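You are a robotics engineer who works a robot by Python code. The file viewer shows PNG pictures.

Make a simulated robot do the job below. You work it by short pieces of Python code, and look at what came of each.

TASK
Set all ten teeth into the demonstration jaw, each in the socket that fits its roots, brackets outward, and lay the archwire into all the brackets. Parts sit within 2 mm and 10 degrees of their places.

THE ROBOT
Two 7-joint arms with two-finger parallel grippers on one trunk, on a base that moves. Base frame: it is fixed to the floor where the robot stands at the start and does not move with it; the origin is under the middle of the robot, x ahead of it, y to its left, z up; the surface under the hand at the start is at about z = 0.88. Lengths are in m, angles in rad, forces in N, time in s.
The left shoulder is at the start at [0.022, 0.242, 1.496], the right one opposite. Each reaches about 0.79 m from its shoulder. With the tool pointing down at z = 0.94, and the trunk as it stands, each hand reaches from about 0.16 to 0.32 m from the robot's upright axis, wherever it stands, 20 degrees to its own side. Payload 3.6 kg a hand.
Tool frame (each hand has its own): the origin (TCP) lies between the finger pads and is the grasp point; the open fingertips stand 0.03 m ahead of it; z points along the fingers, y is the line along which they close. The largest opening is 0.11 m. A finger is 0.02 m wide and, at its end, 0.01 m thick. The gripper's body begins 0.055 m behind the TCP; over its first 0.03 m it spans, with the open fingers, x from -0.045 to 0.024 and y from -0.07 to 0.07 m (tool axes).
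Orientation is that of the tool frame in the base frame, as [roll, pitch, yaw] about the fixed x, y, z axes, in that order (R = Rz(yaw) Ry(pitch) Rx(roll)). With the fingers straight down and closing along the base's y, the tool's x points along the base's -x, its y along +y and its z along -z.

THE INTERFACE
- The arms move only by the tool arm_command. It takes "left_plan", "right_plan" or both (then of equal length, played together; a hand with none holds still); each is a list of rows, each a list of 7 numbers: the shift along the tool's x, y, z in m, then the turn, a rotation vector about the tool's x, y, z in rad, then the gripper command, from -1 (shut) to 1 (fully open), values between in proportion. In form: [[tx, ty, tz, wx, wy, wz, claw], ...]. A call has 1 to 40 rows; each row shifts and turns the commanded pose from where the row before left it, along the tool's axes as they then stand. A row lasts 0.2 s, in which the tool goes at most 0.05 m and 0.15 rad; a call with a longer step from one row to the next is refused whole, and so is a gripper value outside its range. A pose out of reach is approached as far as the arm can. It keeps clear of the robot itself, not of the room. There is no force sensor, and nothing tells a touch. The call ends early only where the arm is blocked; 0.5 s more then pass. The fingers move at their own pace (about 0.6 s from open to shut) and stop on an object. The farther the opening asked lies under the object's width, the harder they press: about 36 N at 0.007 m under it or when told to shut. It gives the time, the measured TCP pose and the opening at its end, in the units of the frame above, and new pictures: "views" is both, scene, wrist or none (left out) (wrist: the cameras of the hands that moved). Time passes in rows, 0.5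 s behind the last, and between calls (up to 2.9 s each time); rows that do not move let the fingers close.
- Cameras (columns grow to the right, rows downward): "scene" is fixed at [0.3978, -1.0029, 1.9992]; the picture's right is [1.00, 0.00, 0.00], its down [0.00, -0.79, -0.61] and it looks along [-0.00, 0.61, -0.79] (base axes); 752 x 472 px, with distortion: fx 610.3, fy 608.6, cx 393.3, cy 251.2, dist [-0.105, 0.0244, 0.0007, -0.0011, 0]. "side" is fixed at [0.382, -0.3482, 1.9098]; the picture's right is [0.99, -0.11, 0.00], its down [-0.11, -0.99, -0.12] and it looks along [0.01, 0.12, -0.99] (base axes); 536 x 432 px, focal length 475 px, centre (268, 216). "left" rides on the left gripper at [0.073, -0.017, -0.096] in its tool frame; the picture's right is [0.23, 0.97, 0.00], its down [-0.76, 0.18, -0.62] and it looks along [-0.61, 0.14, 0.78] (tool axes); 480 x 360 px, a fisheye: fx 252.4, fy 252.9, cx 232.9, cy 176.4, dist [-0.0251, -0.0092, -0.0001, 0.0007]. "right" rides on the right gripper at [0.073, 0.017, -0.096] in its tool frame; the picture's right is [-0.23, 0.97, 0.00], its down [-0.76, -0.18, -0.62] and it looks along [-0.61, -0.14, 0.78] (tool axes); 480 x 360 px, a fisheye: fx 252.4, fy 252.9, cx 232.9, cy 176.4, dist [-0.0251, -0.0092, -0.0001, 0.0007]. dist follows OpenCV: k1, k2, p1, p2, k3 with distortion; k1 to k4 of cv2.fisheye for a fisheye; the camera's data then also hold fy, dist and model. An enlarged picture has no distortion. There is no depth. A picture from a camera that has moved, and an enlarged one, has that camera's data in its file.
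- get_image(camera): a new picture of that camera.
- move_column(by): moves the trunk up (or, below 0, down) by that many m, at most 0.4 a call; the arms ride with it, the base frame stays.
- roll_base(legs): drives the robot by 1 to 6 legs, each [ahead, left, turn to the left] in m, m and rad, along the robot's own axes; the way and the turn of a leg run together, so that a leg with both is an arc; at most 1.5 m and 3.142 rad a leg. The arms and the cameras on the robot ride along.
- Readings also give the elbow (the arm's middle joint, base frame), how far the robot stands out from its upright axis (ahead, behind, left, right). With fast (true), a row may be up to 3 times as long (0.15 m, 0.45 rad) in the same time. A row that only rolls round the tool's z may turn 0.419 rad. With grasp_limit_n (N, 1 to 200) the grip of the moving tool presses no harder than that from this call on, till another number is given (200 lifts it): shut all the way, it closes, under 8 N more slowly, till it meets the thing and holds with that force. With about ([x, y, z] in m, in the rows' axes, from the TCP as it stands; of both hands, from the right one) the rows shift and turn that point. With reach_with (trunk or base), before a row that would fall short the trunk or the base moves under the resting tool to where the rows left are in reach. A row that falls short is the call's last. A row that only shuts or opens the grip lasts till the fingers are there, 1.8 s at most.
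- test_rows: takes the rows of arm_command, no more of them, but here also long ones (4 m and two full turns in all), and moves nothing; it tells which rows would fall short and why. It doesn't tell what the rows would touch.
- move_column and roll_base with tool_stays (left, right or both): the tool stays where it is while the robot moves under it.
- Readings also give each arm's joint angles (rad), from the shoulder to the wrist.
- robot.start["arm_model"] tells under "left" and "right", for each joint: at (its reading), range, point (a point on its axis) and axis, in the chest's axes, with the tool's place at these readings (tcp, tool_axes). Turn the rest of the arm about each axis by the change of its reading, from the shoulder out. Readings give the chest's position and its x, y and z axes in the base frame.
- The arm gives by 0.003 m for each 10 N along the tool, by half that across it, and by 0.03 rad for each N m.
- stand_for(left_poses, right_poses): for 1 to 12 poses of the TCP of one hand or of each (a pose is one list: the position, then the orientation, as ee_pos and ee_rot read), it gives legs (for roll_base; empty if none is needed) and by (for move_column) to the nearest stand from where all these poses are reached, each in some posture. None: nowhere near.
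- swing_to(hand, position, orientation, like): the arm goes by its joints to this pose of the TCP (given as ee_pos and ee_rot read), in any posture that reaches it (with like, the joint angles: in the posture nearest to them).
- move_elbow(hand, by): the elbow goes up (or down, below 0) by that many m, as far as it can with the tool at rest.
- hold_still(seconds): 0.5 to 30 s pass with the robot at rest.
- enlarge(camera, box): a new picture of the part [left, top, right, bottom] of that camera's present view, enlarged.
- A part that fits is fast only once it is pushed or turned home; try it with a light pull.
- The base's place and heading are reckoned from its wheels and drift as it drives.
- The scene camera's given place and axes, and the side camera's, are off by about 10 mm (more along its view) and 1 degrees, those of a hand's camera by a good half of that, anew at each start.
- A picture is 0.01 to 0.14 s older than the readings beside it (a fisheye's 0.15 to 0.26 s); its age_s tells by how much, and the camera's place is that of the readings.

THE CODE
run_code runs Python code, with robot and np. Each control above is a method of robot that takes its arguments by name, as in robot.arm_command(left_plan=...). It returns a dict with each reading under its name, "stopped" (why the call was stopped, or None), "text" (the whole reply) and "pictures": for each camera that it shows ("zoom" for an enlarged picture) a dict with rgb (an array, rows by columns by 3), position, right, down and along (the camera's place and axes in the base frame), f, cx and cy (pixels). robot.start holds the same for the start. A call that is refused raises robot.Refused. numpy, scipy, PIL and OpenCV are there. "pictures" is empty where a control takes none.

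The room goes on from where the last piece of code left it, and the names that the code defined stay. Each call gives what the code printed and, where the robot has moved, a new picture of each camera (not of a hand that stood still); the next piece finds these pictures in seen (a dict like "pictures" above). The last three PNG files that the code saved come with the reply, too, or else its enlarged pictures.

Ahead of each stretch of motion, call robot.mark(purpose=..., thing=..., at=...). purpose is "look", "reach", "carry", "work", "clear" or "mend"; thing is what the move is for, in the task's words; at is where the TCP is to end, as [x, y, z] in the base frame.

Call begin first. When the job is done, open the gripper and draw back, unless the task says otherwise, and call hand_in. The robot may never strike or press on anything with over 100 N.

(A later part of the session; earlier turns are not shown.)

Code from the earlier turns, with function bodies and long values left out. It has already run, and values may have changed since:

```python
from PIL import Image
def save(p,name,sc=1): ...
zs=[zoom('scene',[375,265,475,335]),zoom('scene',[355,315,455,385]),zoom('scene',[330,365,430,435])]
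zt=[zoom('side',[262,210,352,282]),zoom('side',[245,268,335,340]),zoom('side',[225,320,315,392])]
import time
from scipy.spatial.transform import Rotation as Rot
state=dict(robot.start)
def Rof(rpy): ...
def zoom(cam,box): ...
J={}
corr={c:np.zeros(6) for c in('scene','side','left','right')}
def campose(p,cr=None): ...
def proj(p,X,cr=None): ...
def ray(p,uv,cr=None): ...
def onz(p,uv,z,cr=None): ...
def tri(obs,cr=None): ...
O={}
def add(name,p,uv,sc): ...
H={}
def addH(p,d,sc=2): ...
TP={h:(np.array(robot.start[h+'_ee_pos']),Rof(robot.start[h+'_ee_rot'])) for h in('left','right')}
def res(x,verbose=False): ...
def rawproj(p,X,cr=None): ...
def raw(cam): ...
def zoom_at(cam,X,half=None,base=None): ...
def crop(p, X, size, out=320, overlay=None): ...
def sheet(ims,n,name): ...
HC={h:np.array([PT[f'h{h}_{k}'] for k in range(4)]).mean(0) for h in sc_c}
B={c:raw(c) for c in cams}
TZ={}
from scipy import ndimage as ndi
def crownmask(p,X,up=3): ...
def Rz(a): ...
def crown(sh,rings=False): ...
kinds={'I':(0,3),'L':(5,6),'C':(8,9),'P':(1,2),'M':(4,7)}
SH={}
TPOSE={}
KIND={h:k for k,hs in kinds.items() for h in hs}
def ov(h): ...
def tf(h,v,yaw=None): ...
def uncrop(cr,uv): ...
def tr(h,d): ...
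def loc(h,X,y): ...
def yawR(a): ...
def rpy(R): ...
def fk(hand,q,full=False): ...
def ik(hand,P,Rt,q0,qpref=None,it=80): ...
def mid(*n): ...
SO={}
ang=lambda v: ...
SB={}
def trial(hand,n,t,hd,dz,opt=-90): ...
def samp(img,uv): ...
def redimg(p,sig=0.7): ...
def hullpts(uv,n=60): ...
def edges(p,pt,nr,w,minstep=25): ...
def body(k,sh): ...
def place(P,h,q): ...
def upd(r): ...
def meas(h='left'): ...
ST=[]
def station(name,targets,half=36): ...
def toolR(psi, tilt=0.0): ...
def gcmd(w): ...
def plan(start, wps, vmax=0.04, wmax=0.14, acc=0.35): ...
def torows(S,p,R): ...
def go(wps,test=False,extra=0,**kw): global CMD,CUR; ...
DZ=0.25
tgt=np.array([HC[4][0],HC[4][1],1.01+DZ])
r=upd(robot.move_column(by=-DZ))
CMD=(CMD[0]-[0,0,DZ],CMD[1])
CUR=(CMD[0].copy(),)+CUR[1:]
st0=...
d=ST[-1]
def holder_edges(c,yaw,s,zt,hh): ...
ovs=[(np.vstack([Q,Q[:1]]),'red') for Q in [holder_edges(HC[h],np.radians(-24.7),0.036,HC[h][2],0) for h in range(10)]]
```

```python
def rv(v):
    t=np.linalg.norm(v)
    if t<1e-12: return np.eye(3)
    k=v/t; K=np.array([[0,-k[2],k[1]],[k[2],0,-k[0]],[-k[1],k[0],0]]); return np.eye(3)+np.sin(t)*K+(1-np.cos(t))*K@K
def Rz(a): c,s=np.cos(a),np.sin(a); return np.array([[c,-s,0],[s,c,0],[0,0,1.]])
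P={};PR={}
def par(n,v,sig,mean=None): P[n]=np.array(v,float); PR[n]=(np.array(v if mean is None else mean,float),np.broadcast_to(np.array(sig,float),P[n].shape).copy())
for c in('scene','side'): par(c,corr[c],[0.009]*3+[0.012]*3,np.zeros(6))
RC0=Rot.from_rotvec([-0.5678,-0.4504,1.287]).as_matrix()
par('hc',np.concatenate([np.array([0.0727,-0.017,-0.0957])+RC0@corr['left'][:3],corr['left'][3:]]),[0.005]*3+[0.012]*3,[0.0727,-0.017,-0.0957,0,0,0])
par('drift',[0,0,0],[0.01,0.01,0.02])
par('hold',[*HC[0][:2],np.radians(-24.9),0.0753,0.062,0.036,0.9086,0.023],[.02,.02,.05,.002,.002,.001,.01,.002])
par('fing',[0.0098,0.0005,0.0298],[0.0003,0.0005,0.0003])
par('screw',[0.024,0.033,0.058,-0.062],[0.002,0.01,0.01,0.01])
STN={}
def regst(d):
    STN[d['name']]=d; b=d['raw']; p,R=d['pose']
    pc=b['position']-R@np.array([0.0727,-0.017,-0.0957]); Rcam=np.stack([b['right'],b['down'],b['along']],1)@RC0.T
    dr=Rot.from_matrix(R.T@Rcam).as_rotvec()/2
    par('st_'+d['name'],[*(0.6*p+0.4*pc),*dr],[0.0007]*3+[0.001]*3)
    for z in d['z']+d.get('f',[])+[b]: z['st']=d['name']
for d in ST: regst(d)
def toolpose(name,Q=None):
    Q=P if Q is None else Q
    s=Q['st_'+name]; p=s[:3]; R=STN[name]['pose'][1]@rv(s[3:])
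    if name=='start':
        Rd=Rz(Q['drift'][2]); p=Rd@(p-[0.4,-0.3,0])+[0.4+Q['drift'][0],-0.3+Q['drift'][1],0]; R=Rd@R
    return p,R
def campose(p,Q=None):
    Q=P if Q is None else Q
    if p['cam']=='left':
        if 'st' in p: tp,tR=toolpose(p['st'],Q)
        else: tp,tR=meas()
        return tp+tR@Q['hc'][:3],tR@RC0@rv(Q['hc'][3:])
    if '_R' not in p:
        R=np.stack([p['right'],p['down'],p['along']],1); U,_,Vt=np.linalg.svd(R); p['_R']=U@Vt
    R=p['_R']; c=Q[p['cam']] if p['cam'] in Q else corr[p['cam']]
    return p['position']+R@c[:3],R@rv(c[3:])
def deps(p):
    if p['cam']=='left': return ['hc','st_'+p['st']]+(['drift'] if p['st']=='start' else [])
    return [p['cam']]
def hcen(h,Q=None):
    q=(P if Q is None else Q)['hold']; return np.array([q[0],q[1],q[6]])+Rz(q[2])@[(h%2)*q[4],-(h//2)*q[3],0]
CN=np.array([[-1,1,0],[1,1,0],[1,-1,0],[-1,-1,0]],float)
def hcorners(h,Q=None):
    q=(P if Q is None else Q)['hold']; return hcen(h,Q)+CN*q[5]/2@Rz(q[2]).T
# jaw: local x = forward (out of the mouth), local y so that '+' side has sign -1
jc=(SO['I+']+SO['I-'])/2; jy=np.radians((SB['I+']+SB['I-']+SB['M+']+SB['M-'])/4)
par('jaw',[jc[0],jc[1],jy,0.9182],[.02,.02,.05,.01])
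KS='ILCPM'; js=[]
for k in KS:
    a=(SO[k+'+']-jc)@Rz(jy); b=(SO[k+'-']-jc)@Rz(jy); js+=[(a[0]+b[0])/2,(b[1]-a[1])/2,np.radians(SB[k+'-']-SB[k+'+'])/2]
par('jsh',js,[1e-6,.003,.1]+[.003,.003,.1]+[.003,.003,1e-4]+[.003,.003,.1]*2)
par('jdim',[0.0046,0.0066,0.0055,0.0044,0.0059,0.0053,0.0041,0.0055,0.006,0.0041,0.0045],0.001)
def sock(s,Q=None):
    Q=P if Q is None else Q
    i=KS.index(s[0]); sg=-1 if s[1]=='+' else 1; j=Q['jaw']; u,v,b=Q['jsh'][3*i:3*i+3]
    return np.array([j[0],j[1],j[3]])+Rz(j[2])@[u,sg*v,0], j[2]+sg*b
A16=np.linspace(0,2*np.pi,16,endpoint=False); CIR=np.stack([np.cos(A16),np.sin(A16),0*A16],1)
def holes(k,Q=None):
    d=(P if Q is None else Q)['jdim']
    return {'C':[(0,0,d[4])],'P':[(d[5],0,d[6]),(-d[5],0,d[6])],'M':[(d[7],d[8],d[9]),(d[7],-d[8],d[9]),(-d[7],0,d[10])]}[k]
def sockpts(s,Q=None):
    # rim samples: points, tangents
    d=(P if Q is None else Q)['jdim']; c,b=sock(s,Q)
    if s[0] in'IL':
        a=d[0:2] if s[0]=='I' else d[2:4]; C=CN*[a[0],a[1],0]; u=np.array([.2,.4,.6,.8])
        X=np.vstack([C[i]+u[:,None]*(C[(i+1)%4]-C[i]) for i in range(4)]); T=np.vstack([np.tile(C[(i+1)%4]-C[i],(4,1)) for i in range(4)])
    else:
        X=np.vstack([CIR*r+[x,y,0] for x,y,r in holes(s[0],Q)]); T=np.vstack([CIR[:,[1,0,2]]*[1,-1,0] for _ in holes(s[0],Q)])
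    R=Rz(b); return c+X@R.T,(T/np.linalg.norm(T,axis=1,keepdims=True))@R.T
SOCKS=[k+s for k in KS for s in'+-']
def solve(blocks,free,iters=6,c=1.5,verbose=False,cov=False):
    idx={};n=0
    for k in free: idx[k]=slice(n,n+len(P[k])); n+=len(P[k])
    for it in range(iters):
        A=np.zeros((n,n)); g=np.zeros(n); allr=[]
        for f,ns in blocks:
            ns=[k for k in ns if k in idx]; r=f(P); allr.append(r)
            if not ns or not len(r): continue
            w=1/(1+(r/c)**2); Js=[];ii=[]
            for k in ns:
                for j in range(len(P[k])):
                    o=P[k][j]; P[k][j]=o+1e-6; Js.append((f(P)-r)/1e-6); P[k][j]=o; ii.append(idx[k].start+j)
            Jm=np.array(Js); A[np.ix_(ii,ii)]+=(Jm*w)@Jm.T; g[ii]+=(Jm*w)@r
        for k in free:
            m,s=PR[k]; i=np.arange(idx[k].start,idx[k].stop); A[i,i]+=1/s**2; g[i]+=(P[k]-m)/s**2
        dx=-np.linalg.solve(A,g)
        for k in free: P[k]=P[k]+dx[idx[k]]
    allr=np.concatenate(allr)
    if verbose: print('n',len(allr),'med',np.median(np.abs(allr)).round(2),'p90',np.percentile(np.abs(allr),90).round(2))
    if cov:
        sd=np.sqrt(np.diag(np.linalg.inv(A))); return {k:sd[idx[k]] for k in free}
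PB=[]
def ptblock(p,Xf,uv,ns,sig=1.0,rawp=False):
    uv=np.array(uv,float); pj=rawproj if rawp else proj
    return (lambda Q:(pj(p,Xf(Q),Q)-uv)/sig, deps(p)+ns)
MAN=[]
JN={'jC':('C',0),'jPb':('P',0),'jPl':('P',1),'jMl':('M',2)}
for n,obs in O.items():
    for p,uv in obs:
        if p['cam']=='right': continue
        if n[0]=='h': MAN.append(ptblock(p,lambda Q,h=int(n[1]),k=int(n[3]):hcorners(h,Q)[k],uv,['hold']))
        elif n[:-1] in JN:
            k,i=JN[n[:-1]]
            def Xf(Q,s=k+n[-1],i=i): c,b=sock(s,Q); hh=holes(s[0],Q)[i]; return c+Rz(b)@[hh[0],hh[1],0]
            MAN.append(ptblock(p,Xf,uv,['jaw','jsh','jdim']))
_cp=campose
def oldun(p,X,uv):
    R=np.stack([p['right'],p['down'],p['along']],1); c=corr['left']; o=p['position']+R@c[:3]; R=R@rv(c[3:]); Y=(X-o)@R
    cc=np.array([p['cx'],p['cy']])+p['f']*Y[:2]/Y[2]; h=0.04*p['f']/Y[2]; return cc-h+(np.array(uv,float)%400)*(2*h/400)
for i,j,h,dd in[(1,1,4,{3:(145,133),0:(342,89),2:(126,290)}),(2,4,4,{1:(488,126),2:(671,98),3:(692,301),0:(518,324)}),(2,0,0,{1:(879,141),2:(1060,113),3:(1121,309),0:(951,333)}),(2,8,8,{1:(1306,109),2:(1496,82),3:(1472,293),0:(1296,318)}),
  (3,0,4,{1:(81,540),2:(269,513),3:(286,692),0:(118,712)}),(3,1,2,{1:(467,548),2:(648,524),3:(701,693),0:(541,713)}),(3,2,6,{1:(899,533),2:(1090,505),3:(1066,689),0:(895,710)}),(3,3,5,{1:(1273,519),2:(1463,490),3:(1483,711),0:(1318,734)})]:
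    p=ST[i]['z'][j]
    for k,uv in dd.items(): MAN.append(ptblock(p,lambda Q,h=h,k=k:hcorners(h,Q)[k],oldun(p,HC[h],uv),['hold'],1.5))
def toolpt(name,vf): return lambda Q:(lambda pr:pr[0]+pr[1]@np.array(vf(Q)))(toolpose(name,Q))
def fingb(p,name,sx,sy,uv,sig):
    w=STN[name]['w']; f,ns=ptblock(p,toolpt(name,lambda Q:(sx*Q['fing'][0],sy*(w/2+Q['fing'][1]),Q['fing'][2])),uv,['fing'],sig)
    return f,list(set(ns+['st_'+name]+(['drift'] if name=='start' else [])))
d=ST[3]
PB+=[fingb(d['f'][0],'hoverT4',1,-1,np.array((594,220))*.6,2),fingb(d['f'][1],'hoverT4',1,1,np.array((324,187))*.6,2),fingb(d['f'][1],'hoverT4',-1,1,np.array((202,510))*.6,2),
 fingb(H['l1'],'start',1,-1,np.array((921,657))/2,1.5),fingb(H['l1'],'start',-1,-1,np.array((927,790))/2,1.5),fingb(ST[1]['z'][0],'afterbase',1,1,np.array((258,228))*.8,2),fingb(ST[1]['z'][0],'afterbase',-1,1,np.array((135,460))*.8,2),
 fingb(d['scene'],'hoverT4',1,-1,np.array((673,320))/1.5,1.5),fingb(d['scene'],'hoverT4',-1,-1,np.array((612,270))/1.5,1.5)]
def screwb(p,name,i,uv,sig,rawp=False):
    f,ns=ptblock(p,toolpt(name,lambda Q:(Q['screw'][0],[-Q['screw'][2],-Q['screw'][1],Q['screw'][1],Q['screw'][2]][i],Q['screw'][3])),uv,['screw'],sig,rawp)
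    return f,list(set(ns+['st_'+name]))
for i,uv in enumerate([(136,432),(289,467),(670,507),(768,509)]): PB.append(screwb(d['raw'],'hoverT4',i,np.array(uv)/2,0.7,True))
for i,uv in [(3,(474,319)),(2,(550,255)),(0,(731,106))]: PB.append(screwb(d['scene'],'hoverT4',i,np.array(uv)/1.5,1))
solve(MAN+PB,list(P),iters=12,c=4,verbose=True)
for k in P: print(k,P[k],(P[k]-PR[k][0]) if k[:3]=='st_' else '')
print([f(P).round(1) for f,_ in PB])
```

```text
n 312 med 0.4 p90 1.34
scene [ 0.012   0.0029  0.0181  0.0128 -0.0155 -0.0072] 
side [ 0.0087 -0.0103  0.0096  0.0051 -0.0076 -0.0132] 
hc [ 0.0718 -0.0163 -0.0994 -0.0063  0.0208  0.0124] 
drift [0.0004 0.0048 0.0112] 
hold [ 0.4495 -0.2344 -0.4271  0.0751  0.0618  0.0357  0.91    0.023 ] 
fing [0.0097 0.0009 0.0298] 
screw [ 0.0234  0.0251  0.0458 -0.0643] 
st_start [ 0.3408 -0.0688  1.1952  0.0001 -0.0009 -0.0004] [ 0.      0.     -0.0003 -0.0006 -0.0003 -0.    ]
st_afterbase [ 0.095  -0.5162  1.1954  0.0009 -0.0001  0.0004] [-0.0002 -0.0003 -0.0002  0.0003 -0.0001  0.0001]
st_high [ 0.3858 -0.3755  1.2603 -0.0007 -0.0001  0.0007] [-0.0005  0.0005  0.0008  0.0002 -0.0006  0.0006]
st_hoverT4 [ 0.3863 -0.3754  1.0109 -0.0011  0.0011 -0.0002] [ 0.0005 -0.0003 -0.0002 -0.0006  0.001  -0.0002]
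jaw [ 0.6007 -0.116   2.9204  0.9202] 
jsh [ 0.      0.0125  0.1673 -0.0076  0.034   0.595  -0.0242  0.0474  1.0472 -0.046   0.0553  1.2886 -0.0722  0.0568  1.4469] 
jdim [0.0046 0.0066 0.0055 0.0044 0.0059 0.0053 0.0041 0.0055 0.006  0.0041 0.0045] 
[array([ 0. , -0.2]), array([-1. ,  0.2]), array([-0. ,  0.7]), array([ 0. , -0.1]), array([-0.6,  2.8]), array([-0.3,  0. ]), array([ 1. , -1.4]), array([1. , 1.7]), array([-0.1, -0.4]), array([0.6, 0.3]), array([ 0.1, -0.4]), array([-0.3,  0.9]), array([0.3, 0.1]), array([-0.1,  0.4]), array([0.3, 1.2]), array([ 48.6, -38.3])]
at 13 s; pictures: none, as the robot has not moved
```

```python
PB[-1]=screwb(ST[3]['scene'],'hoverT4',1,np.array((731,106))/1.5,1)
INH={h:True for h in range(10)}   # tooth still in its holder
INJ={}                            # socket -> tooth
def raybox(o,X,c,R,lo,hi):
    a=(o-c)@R; d=(X-c)@R-a
    with np.errstate(divide='ignore',invalid='ignore'):
        t1=(np.array(lo)-a)/d; t2=(np.array(hi)-a)/d
    tn=np.minimum(t1,t2).max(1); tf_=np.maximum(t1,t2).min(1)
    return (tn<tf_)&(tf_>0)&(tn<0.9995)
DIM={'I':(21,15,27.5),'L':(17,14.2,26.5),'C':(19,18,27),'P':(17.7,22,23),'M':(26,27,22.5)}
def occluded(p,X,inh=None,inj=None,held=None):
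    o,_=campose(p); occ=np.zeros(len(X),bool); inh=INH if inh is None else inh; inj=INJ if inj is None else inj
    L=[(KIND[h],hcen(h),np.radians(TPOSE[h][2])) for h in inh if inh[h]]+[(s[0],*sock(s)) for s in inj]
    for k,c,b in L:
        W,D,Hh=np.array(DIM[k])*1e-3
        occ|=raybox(o,X,c,Rz(b),[-D/2-.0005,-W/2-.0005,0.0005],[D/2+.0005,W/2+.0005,Hh]); occ|=raybox(o,X,c,Rz(b),[0,-.005,0.005],[D/2+.0075,.005,.015])
    if 'st' in p or 'sst' in p:
        n=p.get('st',p.get('sst')); tp,tR=toolpose(n); w=STN[n]['w']/2
        occ|=raybox(o,X,tp,tR,[-.0115,w-.001,-.06],[.0115,w+.016,.0315])|raybox(o,X,tp,tR,[-.0115,-w-.016,-.06],[.0115,-w+.001,.0315])|raybox(o,X,tp,tR,[-.03,-.07,-.09 if p['cam']=='left' else -.3],[.026,.07,-.053])
        if p['cam']!='left': occ|=raybox(o,X,tp,tR,[0.02,-.04,-.15],[.1,.01,-.075])
        if STN[n].get('held'): occ|=raybox(o,X,tp,tR,[-.021,-w-.007,0],[.021,w+.007,.045])|raybox(o,X,tp,tR,[-.01,-.01,0.04],[.01,.01,.068])
    return occ
def colimg(p):
    if '_col' not in p: p['_col']=[ndi.gaussian_filter(p['rgb'][...,c].astype(np.float32),0.6) for c in range(3)]
    return p['_col']
def findedge(p,X,T,wmm,ming=3):
    o,R=campose(p); Y=(X-o)@R; uv=proj(p,X); t=proj(p,X+T*1e-4)-uv; t/=np.linalg.norm(t,axis=1,keepdims=True); n=np.stack([t[:,1],-t[:,0]],1)
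    w=max(1.6,float(np.median(wmm*1e-3*p['f']/np.abs(Y[:,2])))); s=np.arange(-w-.5,w+.51,0.25); Hh,W=p['rgb'].shape[:2]
    ok=(Y[:,2]>0.01)&(uv[:,0]>w+3)&(uv[:,0]<W-w-3)&(uv[:,1]>w+3)&(uv[:,1]<Hh-w-3)
    g=0
    for ch in colimg(p):
        I=np.mean([samp(ch,uv[:,None]+s[None,:,None]*n[:,None]+k*t[:,None]) for k in(-1,0,1)],0); g=g+np.gradient(I,axis=1)**2
    g=ndi.gaussian_filter1d(np.sqrt(g)*4,1.5,axis=1); j=g.argmax(1); ok&=(j>1)&(j<len(s)-2)&(g.max(1)>ming)
    return uv+s[j][:,None]*n,n,ok,float(np.median(p['f']/np.abs(Y[:,2])))*1e-3
UU=np.linspace(0.1,0.9,7)
def holdpts(Q=None):
    X=[];T=[]
    for h in range(10):
        C=hcorners(h,Q)
        for i in range(4): e=C[(i+1)%4]-C[i]; X.append(C[i]+UU[:,None]*e); T.append(np.tile(e/np.linalg.norm(e),(len(UU),1)))
    return np.vstack(X),np.vstack(T)
def jawpts(Q=None):
    r=[sockpts(s,Q) for s in SOCKS]; return np.vstack([a for a,b in r]),np.vstack([b for a,b in r])
_cache={}
def cached(fn,ns,Q):
    key=(fn.__name__,)+tuple(Q[n].tobytes() for n in ns)
    if key not in _cache:
        if len(_cache)>3000: _cache.clear()
        _cache[key]=fn(Q)[0]
    return _cache[key]
def edgeblocks(p,wmm,which='hj'):
    out=[]
    for key,fn,ns in(('h',holdpts,['hold']),('j',jawpts,['jaw','jsh','jdim'])):
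        if key not in which: continue
        X,T=fn(P); o,R=campose(p); vis=((X-o)@R)[:,2]>0.01; uv=proj(p,X); Hh,W=p['rgb'].shape[:2]; vis&=(uv[:,0]>0)&(uv[:,0]<W)&(uv[:,1]>0)&(uv[:,1]<Hh)
        i=np.where(vis)[0]
        if len(i): i=i[~occluded(p,X[i],p.get('inh'),p.get('inj'))]
        if len(i)<4: continue
        e,n,ok,ppm=findedge(p,X[i],T[i],wmm); i,e,n=i[ok],e[ok],n[ok]
        if len(i)<4: continue
        sig=max(0.7,0.2*ppm)*max(1,np.sqrt(len(i)/40))
        out.append((lambda Q,i=i,e=e,n=n,fn=fn,ns=ns,sig=sig:((proj(p,cached(fn,ns,Q)[i])-e)*n).sum(1)/sig,deps(p)+ns))
    return out
FIX=[J['side_a'],J['side_b'],J['scene']]+zs+zt+[TZ[6,'side']]
IM=FIX+[z for d in ST for z in d['z'] if z['f']>500]
for p in IM: p['inh']=dict(INH); p['inj']={}
t0=time.time()
solve(MAN+PB,list(P),iters=3,c=4)
for wmm in(0.9,0.6,0.5):
    EB=[b for p in IM for b in edgeblocks(p,wmm)]
    solve(EB+PB,list(P),iters=3,verbose=True)
sd=solve(EB+PB,list(P),iters=1,cov=True); print(time.time()-t0)
for k in P: print(k,P[k],'sd',(sd[k]*1e3).round(1),((P[k]-PR[k][0])*1e3).round(1) if k[:3]=='st_' else '')
def sockloops(s):
    c,b=sock(s); d=P['jdim']
    if s[0] in'IL':
        a=d[0:2] if s[0]=='I' else d[2:4]; L=[CN*[a[0],a[1],0]]
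    else: L=[CIR*r+[x,y,0] for x,y,r in holes(s[0])]
    return [c+np.vstack([l,l[:1]])@Rz(b).T for l in L]
def ovall(): return [(np.vstack([Q,Q[:1]]),'red') for Q in [hcorners(h) for h in range(10)]]+[(l,'cyan') for s in SOCKS for l in sockloops(s)]
sheet([crop(ST[i]['z'][j],hcen(h),0.07,400,ovall()) for i,j,h in[(1,1,4),(2,4,4),(2,0,0),(2,8,8),(3,0,4),(3,1,2),(3,2,6),(3,3,5)]]+[crop(p,sock(s)[0],0.07,400,ovall()) for p,s in[(J['side_a'],'C+'),(J['side_b'],'P-'),(J['scene'],'P+'),(ST[2]['z'][10],'I+')]],4,'b.png')
```

```text
n 3035 med 0.37 p90 1.15
n 3229 med 0.35 p90 1.05
n 3288 med 0.32 p90 1.01
5.730015516281128
scene [ 0.0133  0.0014  0.0208  0.0114 -0.0164 -0.008 ] sd [1.6 1.4 2.1 1.  1.4 1.5] 
side [-0.0013 -0.0074  0.0134  0.0068  0.0027 -0.0149] sd [3.1 2.  1.6 2.  3.1 1.7] 
hc [ 0.072  -0.0163 -0.0994 -0.0075  0.021   0.0132] sd [0.3 0.1 0.6 0.7 1.2 1.3] 
drift [0.0011 0.0025 0.0117] sd [1.2 1.1 1.2] 
hold [ 0.4494 -0.2355 -0.4269  0.0748  0.0619  0.0358  0.9109  0.023 ] sd [0.6 0.6 1.7 0.1 0.1 0.1 0.8 2. ] 
fing [0.0098 0.0009 0.0298] sd [0.1 0.2 0.3] 
screw [ 0.0237  0.0251  0.0457 -0.0644] sd [0.3 0.2 0.2 0.6] 
st_start [ 0.3408 -0.0688  1.1946 -0.0014 -0.0009 -0.0004] sd [0.7 0.7 0.4 0.6 0.8 1. ] [ 0.   0.  -0.9 -2.1 -0.3 -0. ]
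st_afterbase [ 0.0943 -0.5159  1.1965  0.0019 -0.0009  0.0016] sd [0.6 0.5 0.4 0.6 0.8 0.6] [-0.8 -0.   0.9  1.3 -0.9  1.2]
st_high [ 0.3862 -0.3755  1.2594 -0.0009  0.0003  0.    ] sd [0.5 0.5 0.4 0.6 0.8 0.6] [-0.1  0.5 -0.1 -0.1 -0.1 -0.1]
st_hoverT4 [ 0.3865 -0.3757  1.0113 -0.0011  0.0016 -0.001 ] sd [0.5 0.5 0.5 0.6 0.8 0.6] [ 0.8 -0.6  0.2 -0.6  1.5 -1. ]
jaw [ 0.6    -0.1175  2.9212  0.9208] sd [0.9 0.9 1.8 0.8] 
jsh [ 0.      0.0125  0.1738 -0.0075  0.0338  0.586  -0.0244  0.0473  1.0472 -0.0459  0.0552  1.2856 -0.0723  0.0569  1.4489] sd [ 0.   0.1 18.9  0.1  0.1 23.6  0.1  0.1  0.1  0.1  0.1 10.5  0.2  0.1  6.9] 
jdim [0.004  0.0059 0.005  0.0041 0.0053 0.0052 0.0035 0.0057 0.006  0.0038 0.0041] sd [0.1 0.1 0.1 0.1 0.  0.1 0.  0.1 0.1 0.  0.1]
at 13 s; pictures: b.png
```

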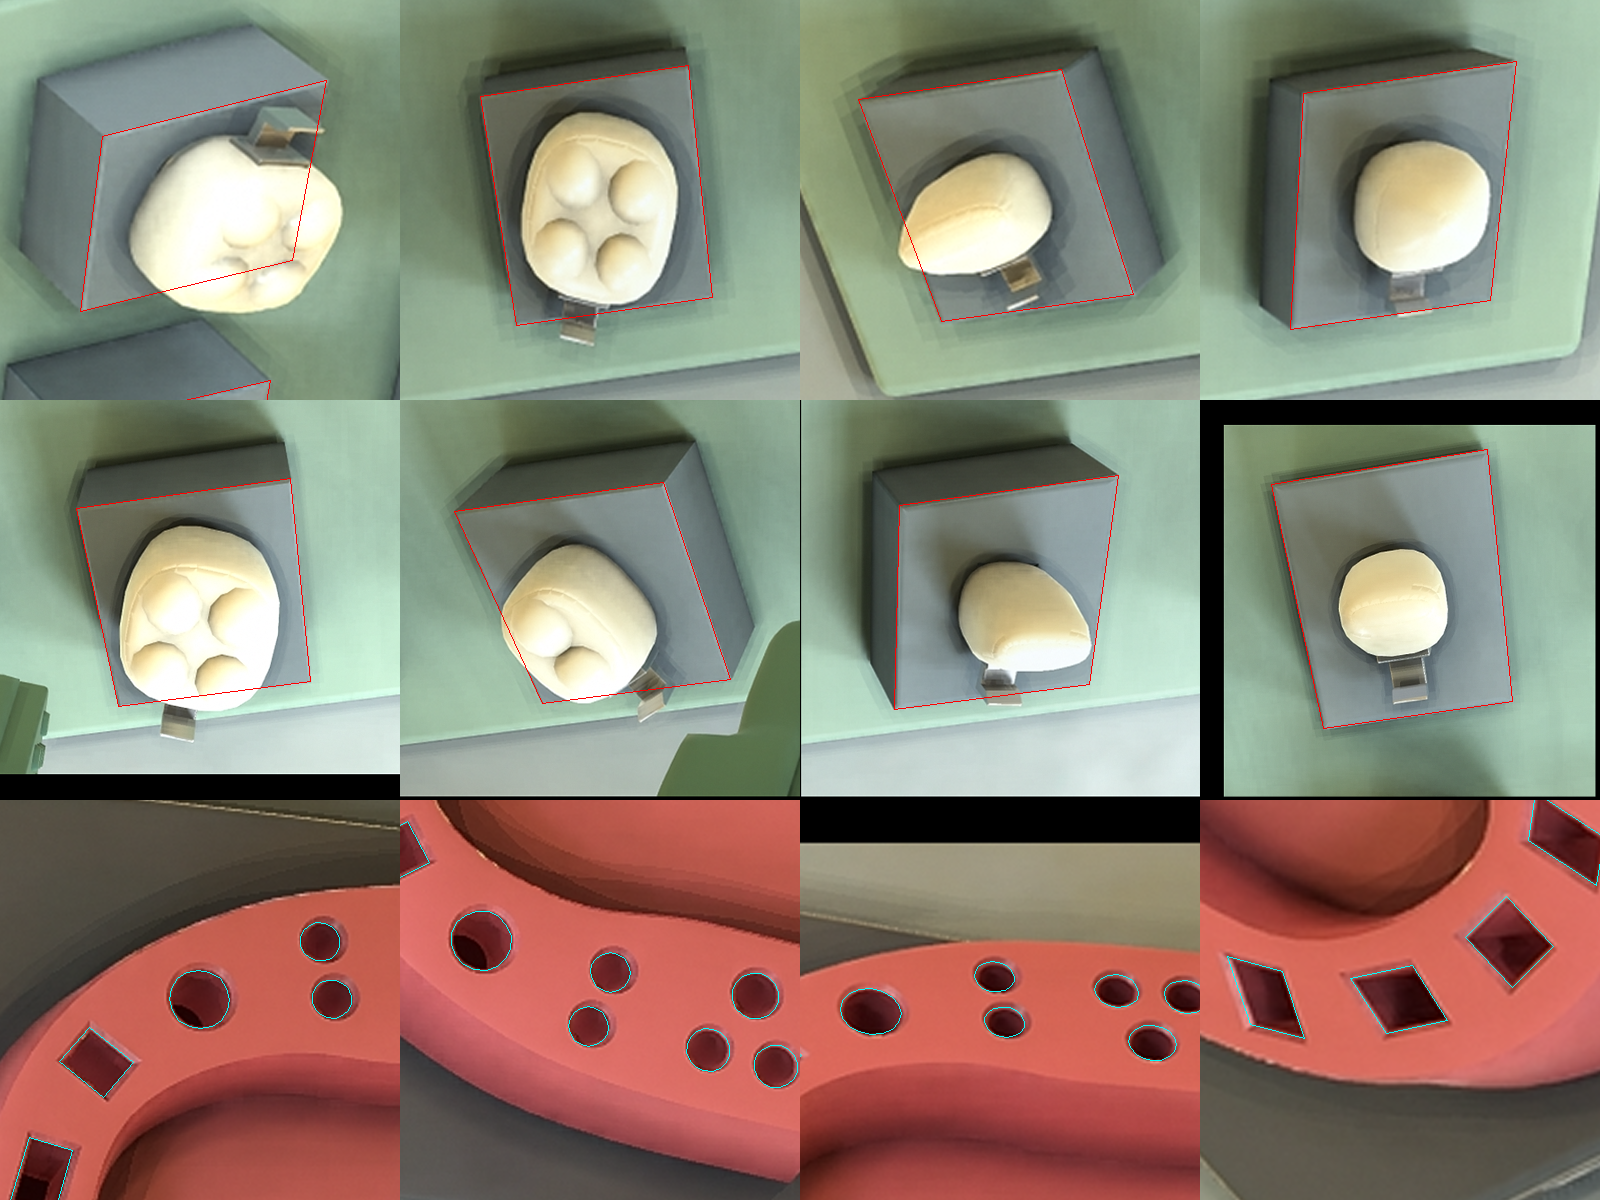

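```python
lips={0:((444,146),(436,192)),3:((459,476),(444,511)),5:((453,850),(444,893)),6:((461,117),(443,155)),8:((439,479),(426,526)),9:((427,893),(431,939)),1:((454,85),(430,119)),2:((412,531),(415,573)),4:((441,793),(415,825)),7:((398,1223),(396,1267))}
Qold={'side':corr['side']}
LIPY={}
for h,pp in lips.items():
    p=TZ[h,'side']; X=HC[h]+[0,0,0.012]; o,R=campose(p,Qold); c=proj(p,X,Qold); hh=0.025*p['f']/((X-o)@R)[2]
    E=np.array([onz(p,c-hh+(np.array(uv,float)%360)*2*hh/360,hcen(h)[2]+0.0143) for uv in pp])-hcen(h)
    LIPY[h]=ang(E.mean(0)); print(h,KIND[h],'lip r',np.linalg.norm(E.mean(0)[:2]).round(4),'yaw',ang(E.mean(0)).round(1),'from edge',(ang(E[1]-E[0])-90).round(1),'crown',TPOSE[h][2].round(1))
# crown fit in the common framework
LV=np.array([0,0.15,0.35,0.55,0.72,0.87,1.0])
def toothT(h,Q=None):
    q=(P if Q is None else Q)[f't{h}']; return hcen(h,Q)+q[:3],Rz(q[5])@rv([q[3],q[4],0])
def tbody(k,Q=None):
    sh=(P if Q is None else Q)['sh'+k]*1e3; return crown(sh)
for k in kinds:
    sh=SH[k][:16].copy()
    if k in'PM':
        W_,D_={'P':(17.6,22),'M':(26,27)}[k]; f_=np.array([.82,.94,1,1,1,.96,.85]); sh=np.concatenate([[20,2.7],W_/2*f_,D_/2*f_])
    par('sh'+k,sh*1e-3,[0.001,0.0003]+[0.0006]*14)
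for h in range(10): par(f't{h}',[0,0,0,0,0,np.radians(LIPY[h])],[.0004,.0004,.0001,.01,.01,.02])
def silblock(p,Tf,k,ns,wmm,mask=None,n=60,minstep=25):
    c,R=Tf(P); X=tbody(k)@R.T+c; uv=proj(p,X); pt,nr=hullpts(uv,n); o,Rc=campose(p); ppm=p['f']/((c-o)@Rc)[2]*1e-3
    w=max(1.6,wmm*ppm); e,ok=edges(p,pt,nr,w,minstep); Hh,W=p['rgb'].shape[:2]
    ok&=(pt[:,0]>w+2)&(pt[:,0]<W-w-2)&(pt[:,1]>w+2)&(pt[:,1]<Hh-w-2)
    Xs=X[(uv@nr.T).argmax(0)]; oo,dd=ray(p,pt); Xe=oo+dd*((Xs-oo)*dd).sum(1)[:,None]
    D=DIM[k][1]*1e-3; ok&=~raybox(oo,Xe+dd*0.03,c,R,[D/2-.0015,-.0052,.005],[D/2+.007,.0052,.015])
    if k in'PM': ok&=((Xs-c)@R)[:,2]<0.9*P['sh'+k][0]
    if mask is not None: ok&=~mask(Xe)
    e,nr=e[ok],nr[ok]; sig=max(0.6,0.15*ppm)
    def f(Q):
        c,R=Tf(Q); return ((proj(p,tbody(k,Q)@R.T+c,Q)@nr.T).max(0)-(e*nr).sum(1))/sig
    return f,deps(p)+ns+['sh'+k]
def smooth(k): return (lambda Q:np.concatenate([np.diff(Q['sh'+k][2:9]-PR['sh'+k][0][2:9],2),np.diff(Q['sh'+k][9:16]-PR['sh'+k][0][9:16],2)])/0.0005,['sh'+k])
def views_of(h,ims):
    out=[]
    for p in ims:
        o,R=campose(p); X=hcen(h)+[0,0,0.012]; uv=proj(p,X); Hh,W=p['rgb'].shape[:2]
        if ((X-o)@R)[2]>0.02 and 50<uv[0]<W-50 and 50<uv[1]<Hh-50 and p.get('inh',INH)[h]: out.append(p)
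    return out
def fit_inholder(hs,ims,shapes=True,ws=(1.0,0.7,0.5)):
    for wmm in ws:
        bl=[silblock(p,lambda Q,h=h:toothT(h,Q),KIND[h],[f't{h}'],wmm,mask=lambda X,p=p,h=h:occluded(p,X,{j:v and j!=h for j,v in p.get('inh',INH).items()},{})) for h in hs for p in views_of(h,ims)]
        ks=sorted({KIND[h] for h in hs})
        solve(bl+[smooth(k) for k in ks],[f't{h}' for h in hs]+(['sh'+k for k in ks] if shapes else []),iters=3,verbose=wmm==ws[-1])
    return bl
t0=time.time()
for k,hs in kinds.items():
    fit_inholder(hs,IM); sh=P['sh'+k]*1e3
    print(k,sh[:2].round(1),'z',(LV*sh[0]).round(1),'w',(2*sh[2:9]).round(1),'d',(2*sh[9:16]).round(1))
    for h in hs: print('  ',h,(P[f't{h}'][:3]*1e3).round(1),np.degrees(P[f't{h}'][3:]).round(1))
print(time.time()-t0)
```

```text
0 I lip r 0.014 yaw 169.3 from edge 164.2 crown 167.1
3 I lip r 0.0141 yaw 148.1 from edge 150.5 crown 147.0
5 L lip r 0.0137 yaw 156.8 from edge 162.0 crown 155.1
6 L lip r 0.0136 yaw 147.3 from edge 148.7 crown 147.9
8 C lip r 0.0158 yaw 153.7 from edge 158.8 crown 155.5
9 C lip r 0.0156 yaw 180.0 from edge 179.5 crown 180.5
1 P lip r 0.0174 yaw 137.1 from edge 138.7 crown 135.8
2 P lip r 0.0177 yaw 180.4 from edge 178.3 crown 180.0
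4 M lip r 0.0199 yaw 135.5 from edge 135.0 crown 135.1
7 M lip r 0.0203 yaw 167.5 from edge 171.5 crown 167.0
n 698 med 0.29 p90 1.07
I [26.2  2.7] z [ 0.   3.9  9.2 14.4 18.8 22.8 26.2] w [17.  19.3 20.3 21.  20.6 20.9 20. ] d [13.6 14.8 15.  14.7 12.6  9.8  6.1]
   0 [0.1 0.1 0.3] [ -0.    0.1 167.5]
   3 [0.  0.  0.2] [ -0.   -0.3 147.9]
n 883 med 0.39 p90 1.04
L [26.7  2.7] z [ 0.   4.   9.3 14.7 19.2 23.2 26.7] w [13.7 15.4 16.5 17.  17.  16.3  9.8] d [12.4 13.9 13.8 13.5 10.7  7.   1.9]
   5 [0.3 0.  0.2] [ -0.3   0.2 155. ]
   6 [ 0.2 -0.   0.1] [ -0.3   0.1 146.8]
n 354 med 0.33 p90 0.81
C [25.5  2.7] z [ 0.   3.8  8.9 14.  18.3 22.2 25.5] w [15.4 17.1 18.3 19.2 19.2 13.8  5.1] d [16.2 17.9 17.9 17.8 15.7 11.5  4.1]
   8 [0.  0.1 0.1] [ -0.2   0.2 154.7]
   9 [-0. -0. -0.] [ -0.2   0.1 180.1]
n 436 med 0.42 p90 1.08
P [19.   2.6] z [ 0.   2.8  6.6 10.4 13.7 16.5 19. ] w [14.4 16.3 17.3 17.6 18.  17.6 16.4] d [18.8 21.7 22.2 21.8 21.8 21.4 19.7]
   1 [0.  0.1 0.1] [  0.1  -0.2 135.4]
   2 [-0.   0.1  0. ] [ -0.3  -0.3 180.8]
n 681 med 0.34 p90 0.97
M [18.7  2.7] z [ 0.   2.8  6.5 10.3 13.4 16.2 18.7] w [21.1 23.3 24.5 25.6 25.9 25.  22.3] d [24.  26.6 27.1 26.9 26.5 25.6 22.9]
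   4 [0.1 0.1 0.2] [ -0.5   0.1 136. ]
   7 [ 0.   0.1 -0. ] [ -0.4  -0.  167.3]
6.532407760620117
at 13 s; pictures: none, as the robot has not moved
```

```python
def cmd_for(Pdes,psi,name=None,pt=(0,0,0.03)):
    # command that brings the tool point pt to where it would be for the wanted pose, from the last station's measured offset
    d=ST[-1] if name is None else STN[name]; tp,tR=toolpose(d['name']); cp,cR=d['cmd']; pt=np.array(pt)
    off=(tp+tR@pt)-(cp+cR@pt); dy=np.degrees(Rot.from_matrix(tR@cR.T).as_rotvec()[2])
    return np.array(Pdes)-off,psi-dy
c,R=toothT(4); pc,psi=cmd_for(c+[0,0,0.037],np.degrees(P['t4'][5])); print(pc,psi,CUR)
robot.mark(purpose='reach',thing='first molar tooth',at=pc.round(4).tolist())
go([(pc+[0,0,0.03],psi,0,0.042,0.02,0.01),(pc,psi,0,0.04,0.012)])
def snap(name,targets,half=40,scene=None,held=None):
    d=station(name,targets,half); d['held']=held; regst(d)
    for z in d['z']: z['inh']=dict(INH); z['inj']=dict(INJ)
    if scene is not None:
        z=zoom_at('scene',scene,base=B['scene']); z['sst']=name; z['inh']=dict(INH); z['inj']=dict(INJ); d['scene']=z
    return d
def locate(d,ws=(2.0,1.0,0.6),which='hj',init=True):
    n='st_'+d['name']
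    for wmm in ws:
        bl=[b for p in d['z'] if p['f']>450 for b in edgeblocks(p,wmm,which)]
        solve(bl,[n],iters=3,verbose=wmm==ws[-1])
    d['eb']=bl; tp,tR=toolpose(d['name']); cp,cR=d['cmd']
    print(d['name'],'vis-read',((P[n]-PR[n][0])*1e3).round(1),'act-cmd',((tp-cp)*1e3).round(1),(Rot.from_matrix(tR@cR.T).as_rotvec()*1e3).round(1))
d=snap('atT4',[hcen(h) for h in (4,2,6,5,3,7)],half=45,scene=c+[0,0,0.02]); locate(d)
def intool(name,c,R):
    tp,tR=toolpose(name); return ((c-tp)@tR*1e3).round(2),np.degrees(Rot.from_matrix(tR.T@R).as_euler('xyz')).round(1)
print(intool('atT4',*toothT(4)))
sheet([crop(d['z'][0],c+[0,0,.01],0.06,700,ovall()),crop(d['scene'],c+[0,0,.01],0.08,700,ovall())],2,'a.png')
```

```text
[ 0.3879 -0.3703  0.9468] 135.84804808590383 (array([ 0.3868, -0.3745,  1.01  ]), np.float64(135.0), np.float64(0.0), np.float64(0.045))
6 rows t 14.4 cmd [ 0.3879 -0.3703  0.9468] meas-cmd mm [-0.3 -1.8  0.9] rot mrad [-0.4  1.8 -3.4] w 0.0407 q [1.272, 1.004, -1.454, 2.063, -2.412, 1.78, 0.668] elb [0.4764, -0.0984, 1.1723]
n 115 med 0.33 p90 1.32
atT4 vis-read [ 0.4  1.5  0.4  0.1 -0.1 -0.7] act-cmd [-0.3  0.3  0.6] [ 1.   2.2 -3.3]
(array([ 1.14,  1.08, 36.3 ]), array([179.4,  -0.2, 179.6]))
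at 14 s; pictures: scene, left, side, a.png
```

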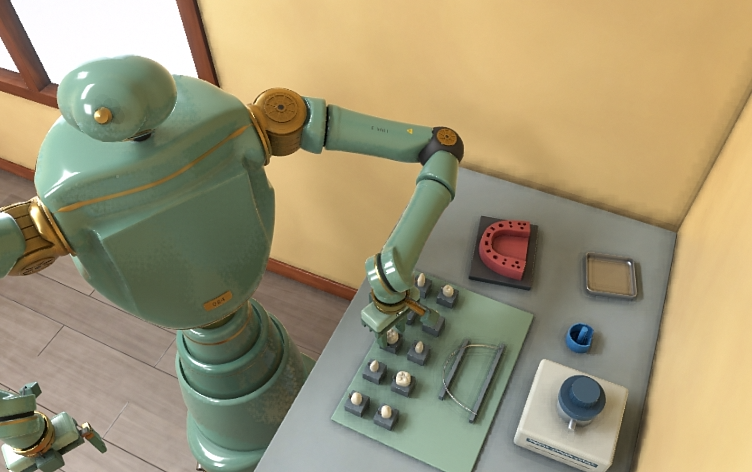

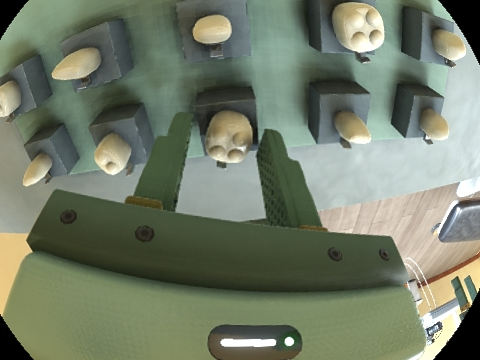

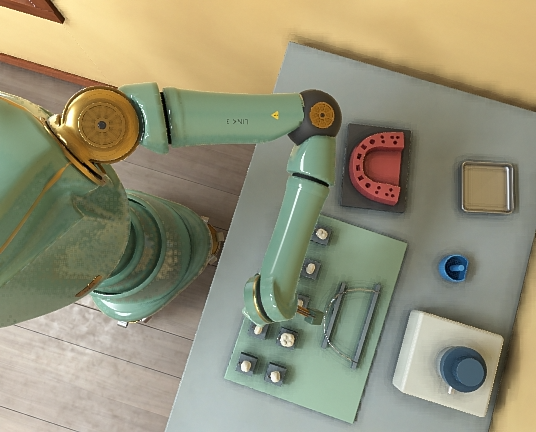

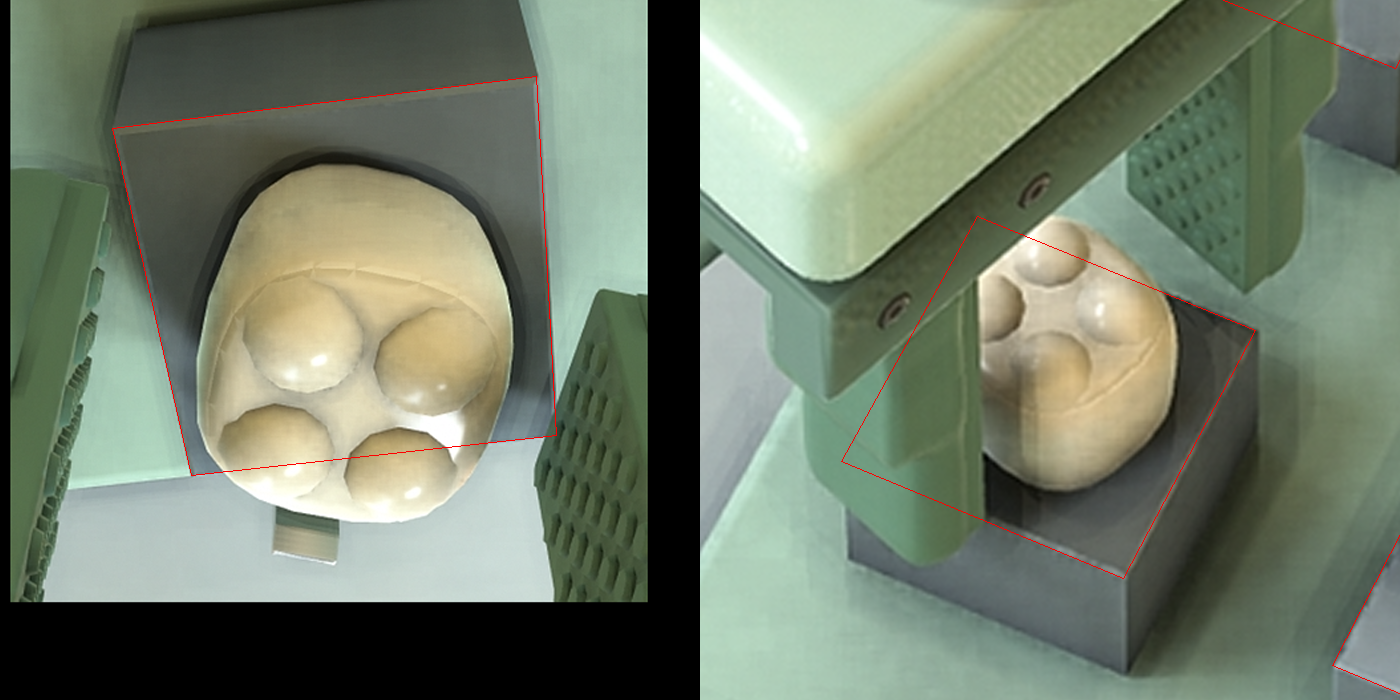

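```python
def grip(pc,psi,force=14,wait=4):
    global CMD,CUR
    rows,p,R=torows([np.array([*pc,psi,CUR[2],CUR[3]])],*CMD); rows[0][6]=-1.0
    rows+=[[0,0,0,0,0,0,-1.0]]
    r=upd(robot.arm_command(left_plan=rows,grasp_limit_n=force)); CMD=(p,R); CUR=(p.copy(),psi,CUR[2],0.0)
    print('t',r['time_s'],'w',r['left_width'],r['stopped'],((meas()[0]-p)*1e3).round(1)); return r
pc,psi=cmd_for(c+[0,0,0.0365],np.degrees(P['t4'][5]))
grip(pc,psi)
d=snap('gripT4',[hcen(h) for h in (4,2,6,5,3,7)],half=45,scene=c+[0,0,0.02]); locate(d)
print(intool('gripT4',*toothT(4)),[round(z['f']) for z in d['z']])
def ovtooth(k,c,R,col='blue',rings=(0,2,4,6)):
    Pp=crown(P['sh'+k]*1e3,True)@R.T+c
    D=DIM[k][1]/2*1e-3; lip=np.array([[D+.0066,-.003,.0143],[D+.0066,.003,.0143]])@R.T+c
    return [(np.vstack([Pp[i],Pp[i][:1]]),col) for i in rings]+[(lip,col)]
o_=ovall()+ovtooth('M',*toothT(4))
sheet([crop(d['z'][0],c+[0,0,.01],0.06,700,o_),crop(d['scene'],c+[0,0,.01],0.08,700,o_)],2,'a.png')
```

```text
t 15.3 w 0.0253 None [-1.3 -2.1  1.1]
n 116 med 0.39 p90 1.46
gripT4 vis-read [ 1.8  1.4 -0.1  0.7 -0.1 -1.5] act-cmd [ 0.3 -0.2  0.5] [1.8 3.3 3.3]
(array([-0.68,  0.05, 36.44]), array([ 179.4,   -0.3, -179.6])) [1258, 950, 968, 1045, 572, 723]
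at 15 s; pictures: scene, left, side, a.png
```

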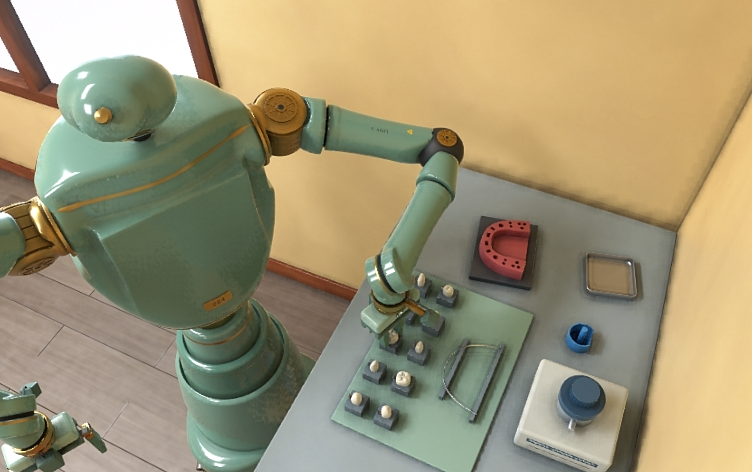

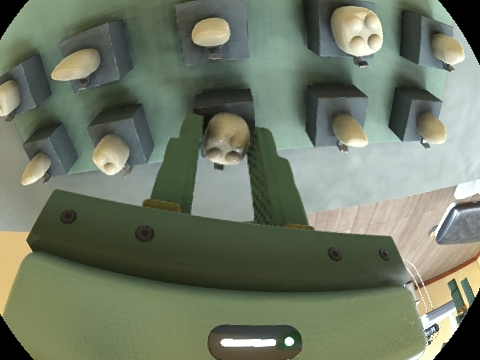

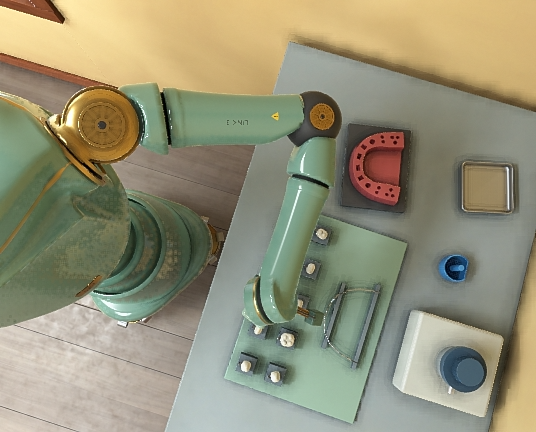

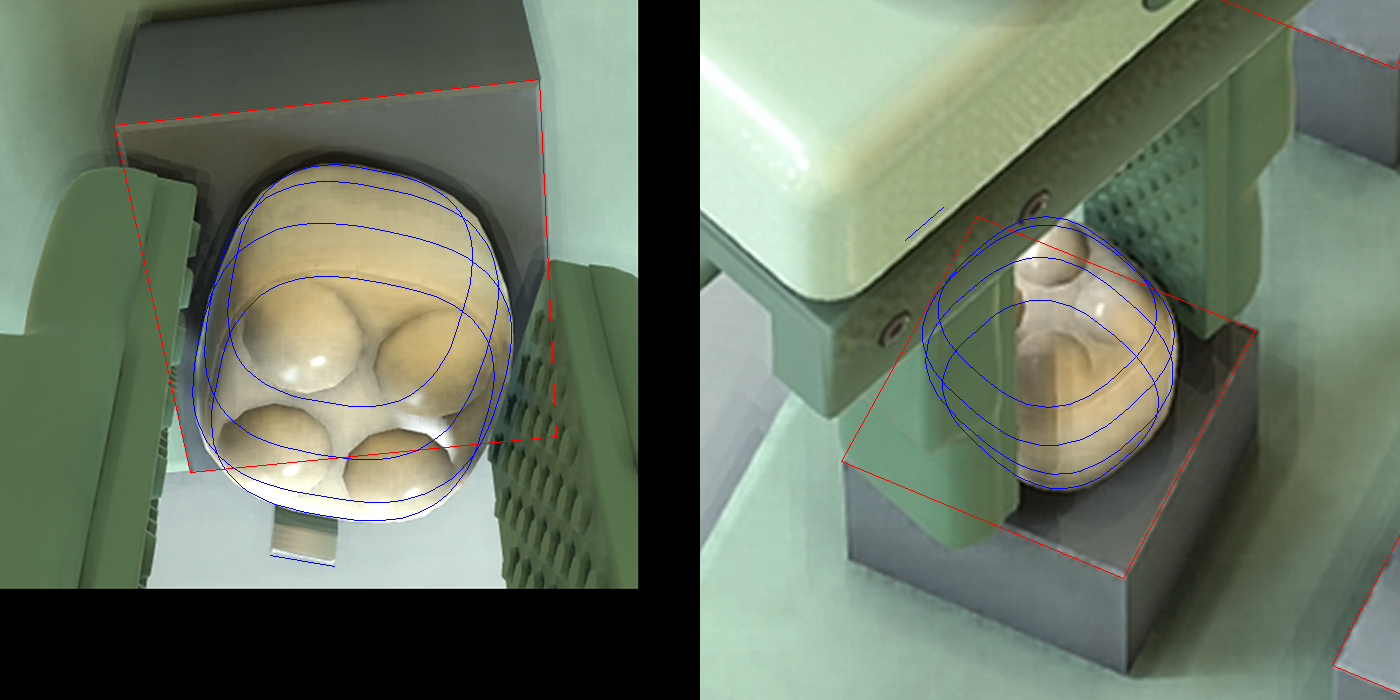

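```python
def sethand(name,c,R):
    global HAND
    tp,tR=toolpose(name); HAND=((c-tp)@tR,tR.T@R)
sethand('gripT4',*toothT(4))
def tool_for(s,dz,off=(0,0,0),pt=(0,0,-0.008),near=None):
    # upright tool pose that puts the held tooth's point pt over its place in socket s
    c,b=sock(s); ht,hR=HAND; near=CUR[1] if near is None else near
    y0=np.arctan2(*(toolR(0)@hR[:,0])[1::-1]); psi=np.degrees(b-y0); psi+=360*np.round((near-psi)/360)
    pt=np.array(pt); return c+pt+[0,0,dz]+np.array(off)-toolR(psi)@(ht+hR@pt),psi
ph,psi=tool_for('M+',0.031); print(ph,psi)
p0=CUR[0].copy()
wps=[(p0+[0,0,0.03],CUR[1],0,0,0.015),(np.array([*p0[:2],1.02]),CUR[1],0,0,0.03,0.035),(np.array([*ph[:2],1.02]),psi,0,0,0.04,0.03),(ph,psi,0,0,0.02)]
S=go(wps,test=True); print(S[:8].round(4))
robot.mark(purpose='carry',thing='first molar tooth to its socket',at=tool_for('M+',0)[0].round(4).tolist())
go(wps); INH[4]=False
d=snap('hoverM+',[sock(s)[0] for s in ('M+','P+','C+','I+','M-','C-')]+[(228,130)],half=42,scene=sock('M+')[0]+[0,0,0.02],held='M')
sheet([Image.fromarray(d['z'][0]['rgb']).resize((800,800),Image.LANCZOS),crop(d['scene'],sock('M+')[0]+[0,0,0.02],0.09,800,ovall())],2,'a.png')
```

```text
[ 0.6829 -0.0785  0.9882] 84.73429937517317
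17 every row is in reach
[[  0.3879  -0.3719   0.9534 136.2288   0.       0.    ]
 [  0.3879  -0.3719   0.9676 136.2288   0.       0.    ]
 [  0.3879  -0.3719   0.9828 136.2288   0.       0.    ]
 [  0.3918  -0.3681   1.0071 135.5624   0.       0.    ]
 [  0.414   -0.346    1.02   131.6788   0.       0.    ]
 [  0.4411  -0.319    1.02   126.9408   0.       0.    ]
 [  0.4683  -0.292    1.02   122.2028   0.       0.    ]
 [  0.4954  -0.265    1.02   117.4649   0.       0.    ]]
17 rows t 19.3 cmd [ 0.6829 -0.0785  0.9882] meas-cmd mm [-0.9 -1.7 -0.5] rot mrad [ 2.9 -0.9 -3.3] w 0.0245 q [1.271, 1.595, -1.407, 1.311, -1.981, 1.607, -1.497] elb [0.4386, 0.0674, 1.2429]
at 19 s; pictures: scene, left, side, a.png
```

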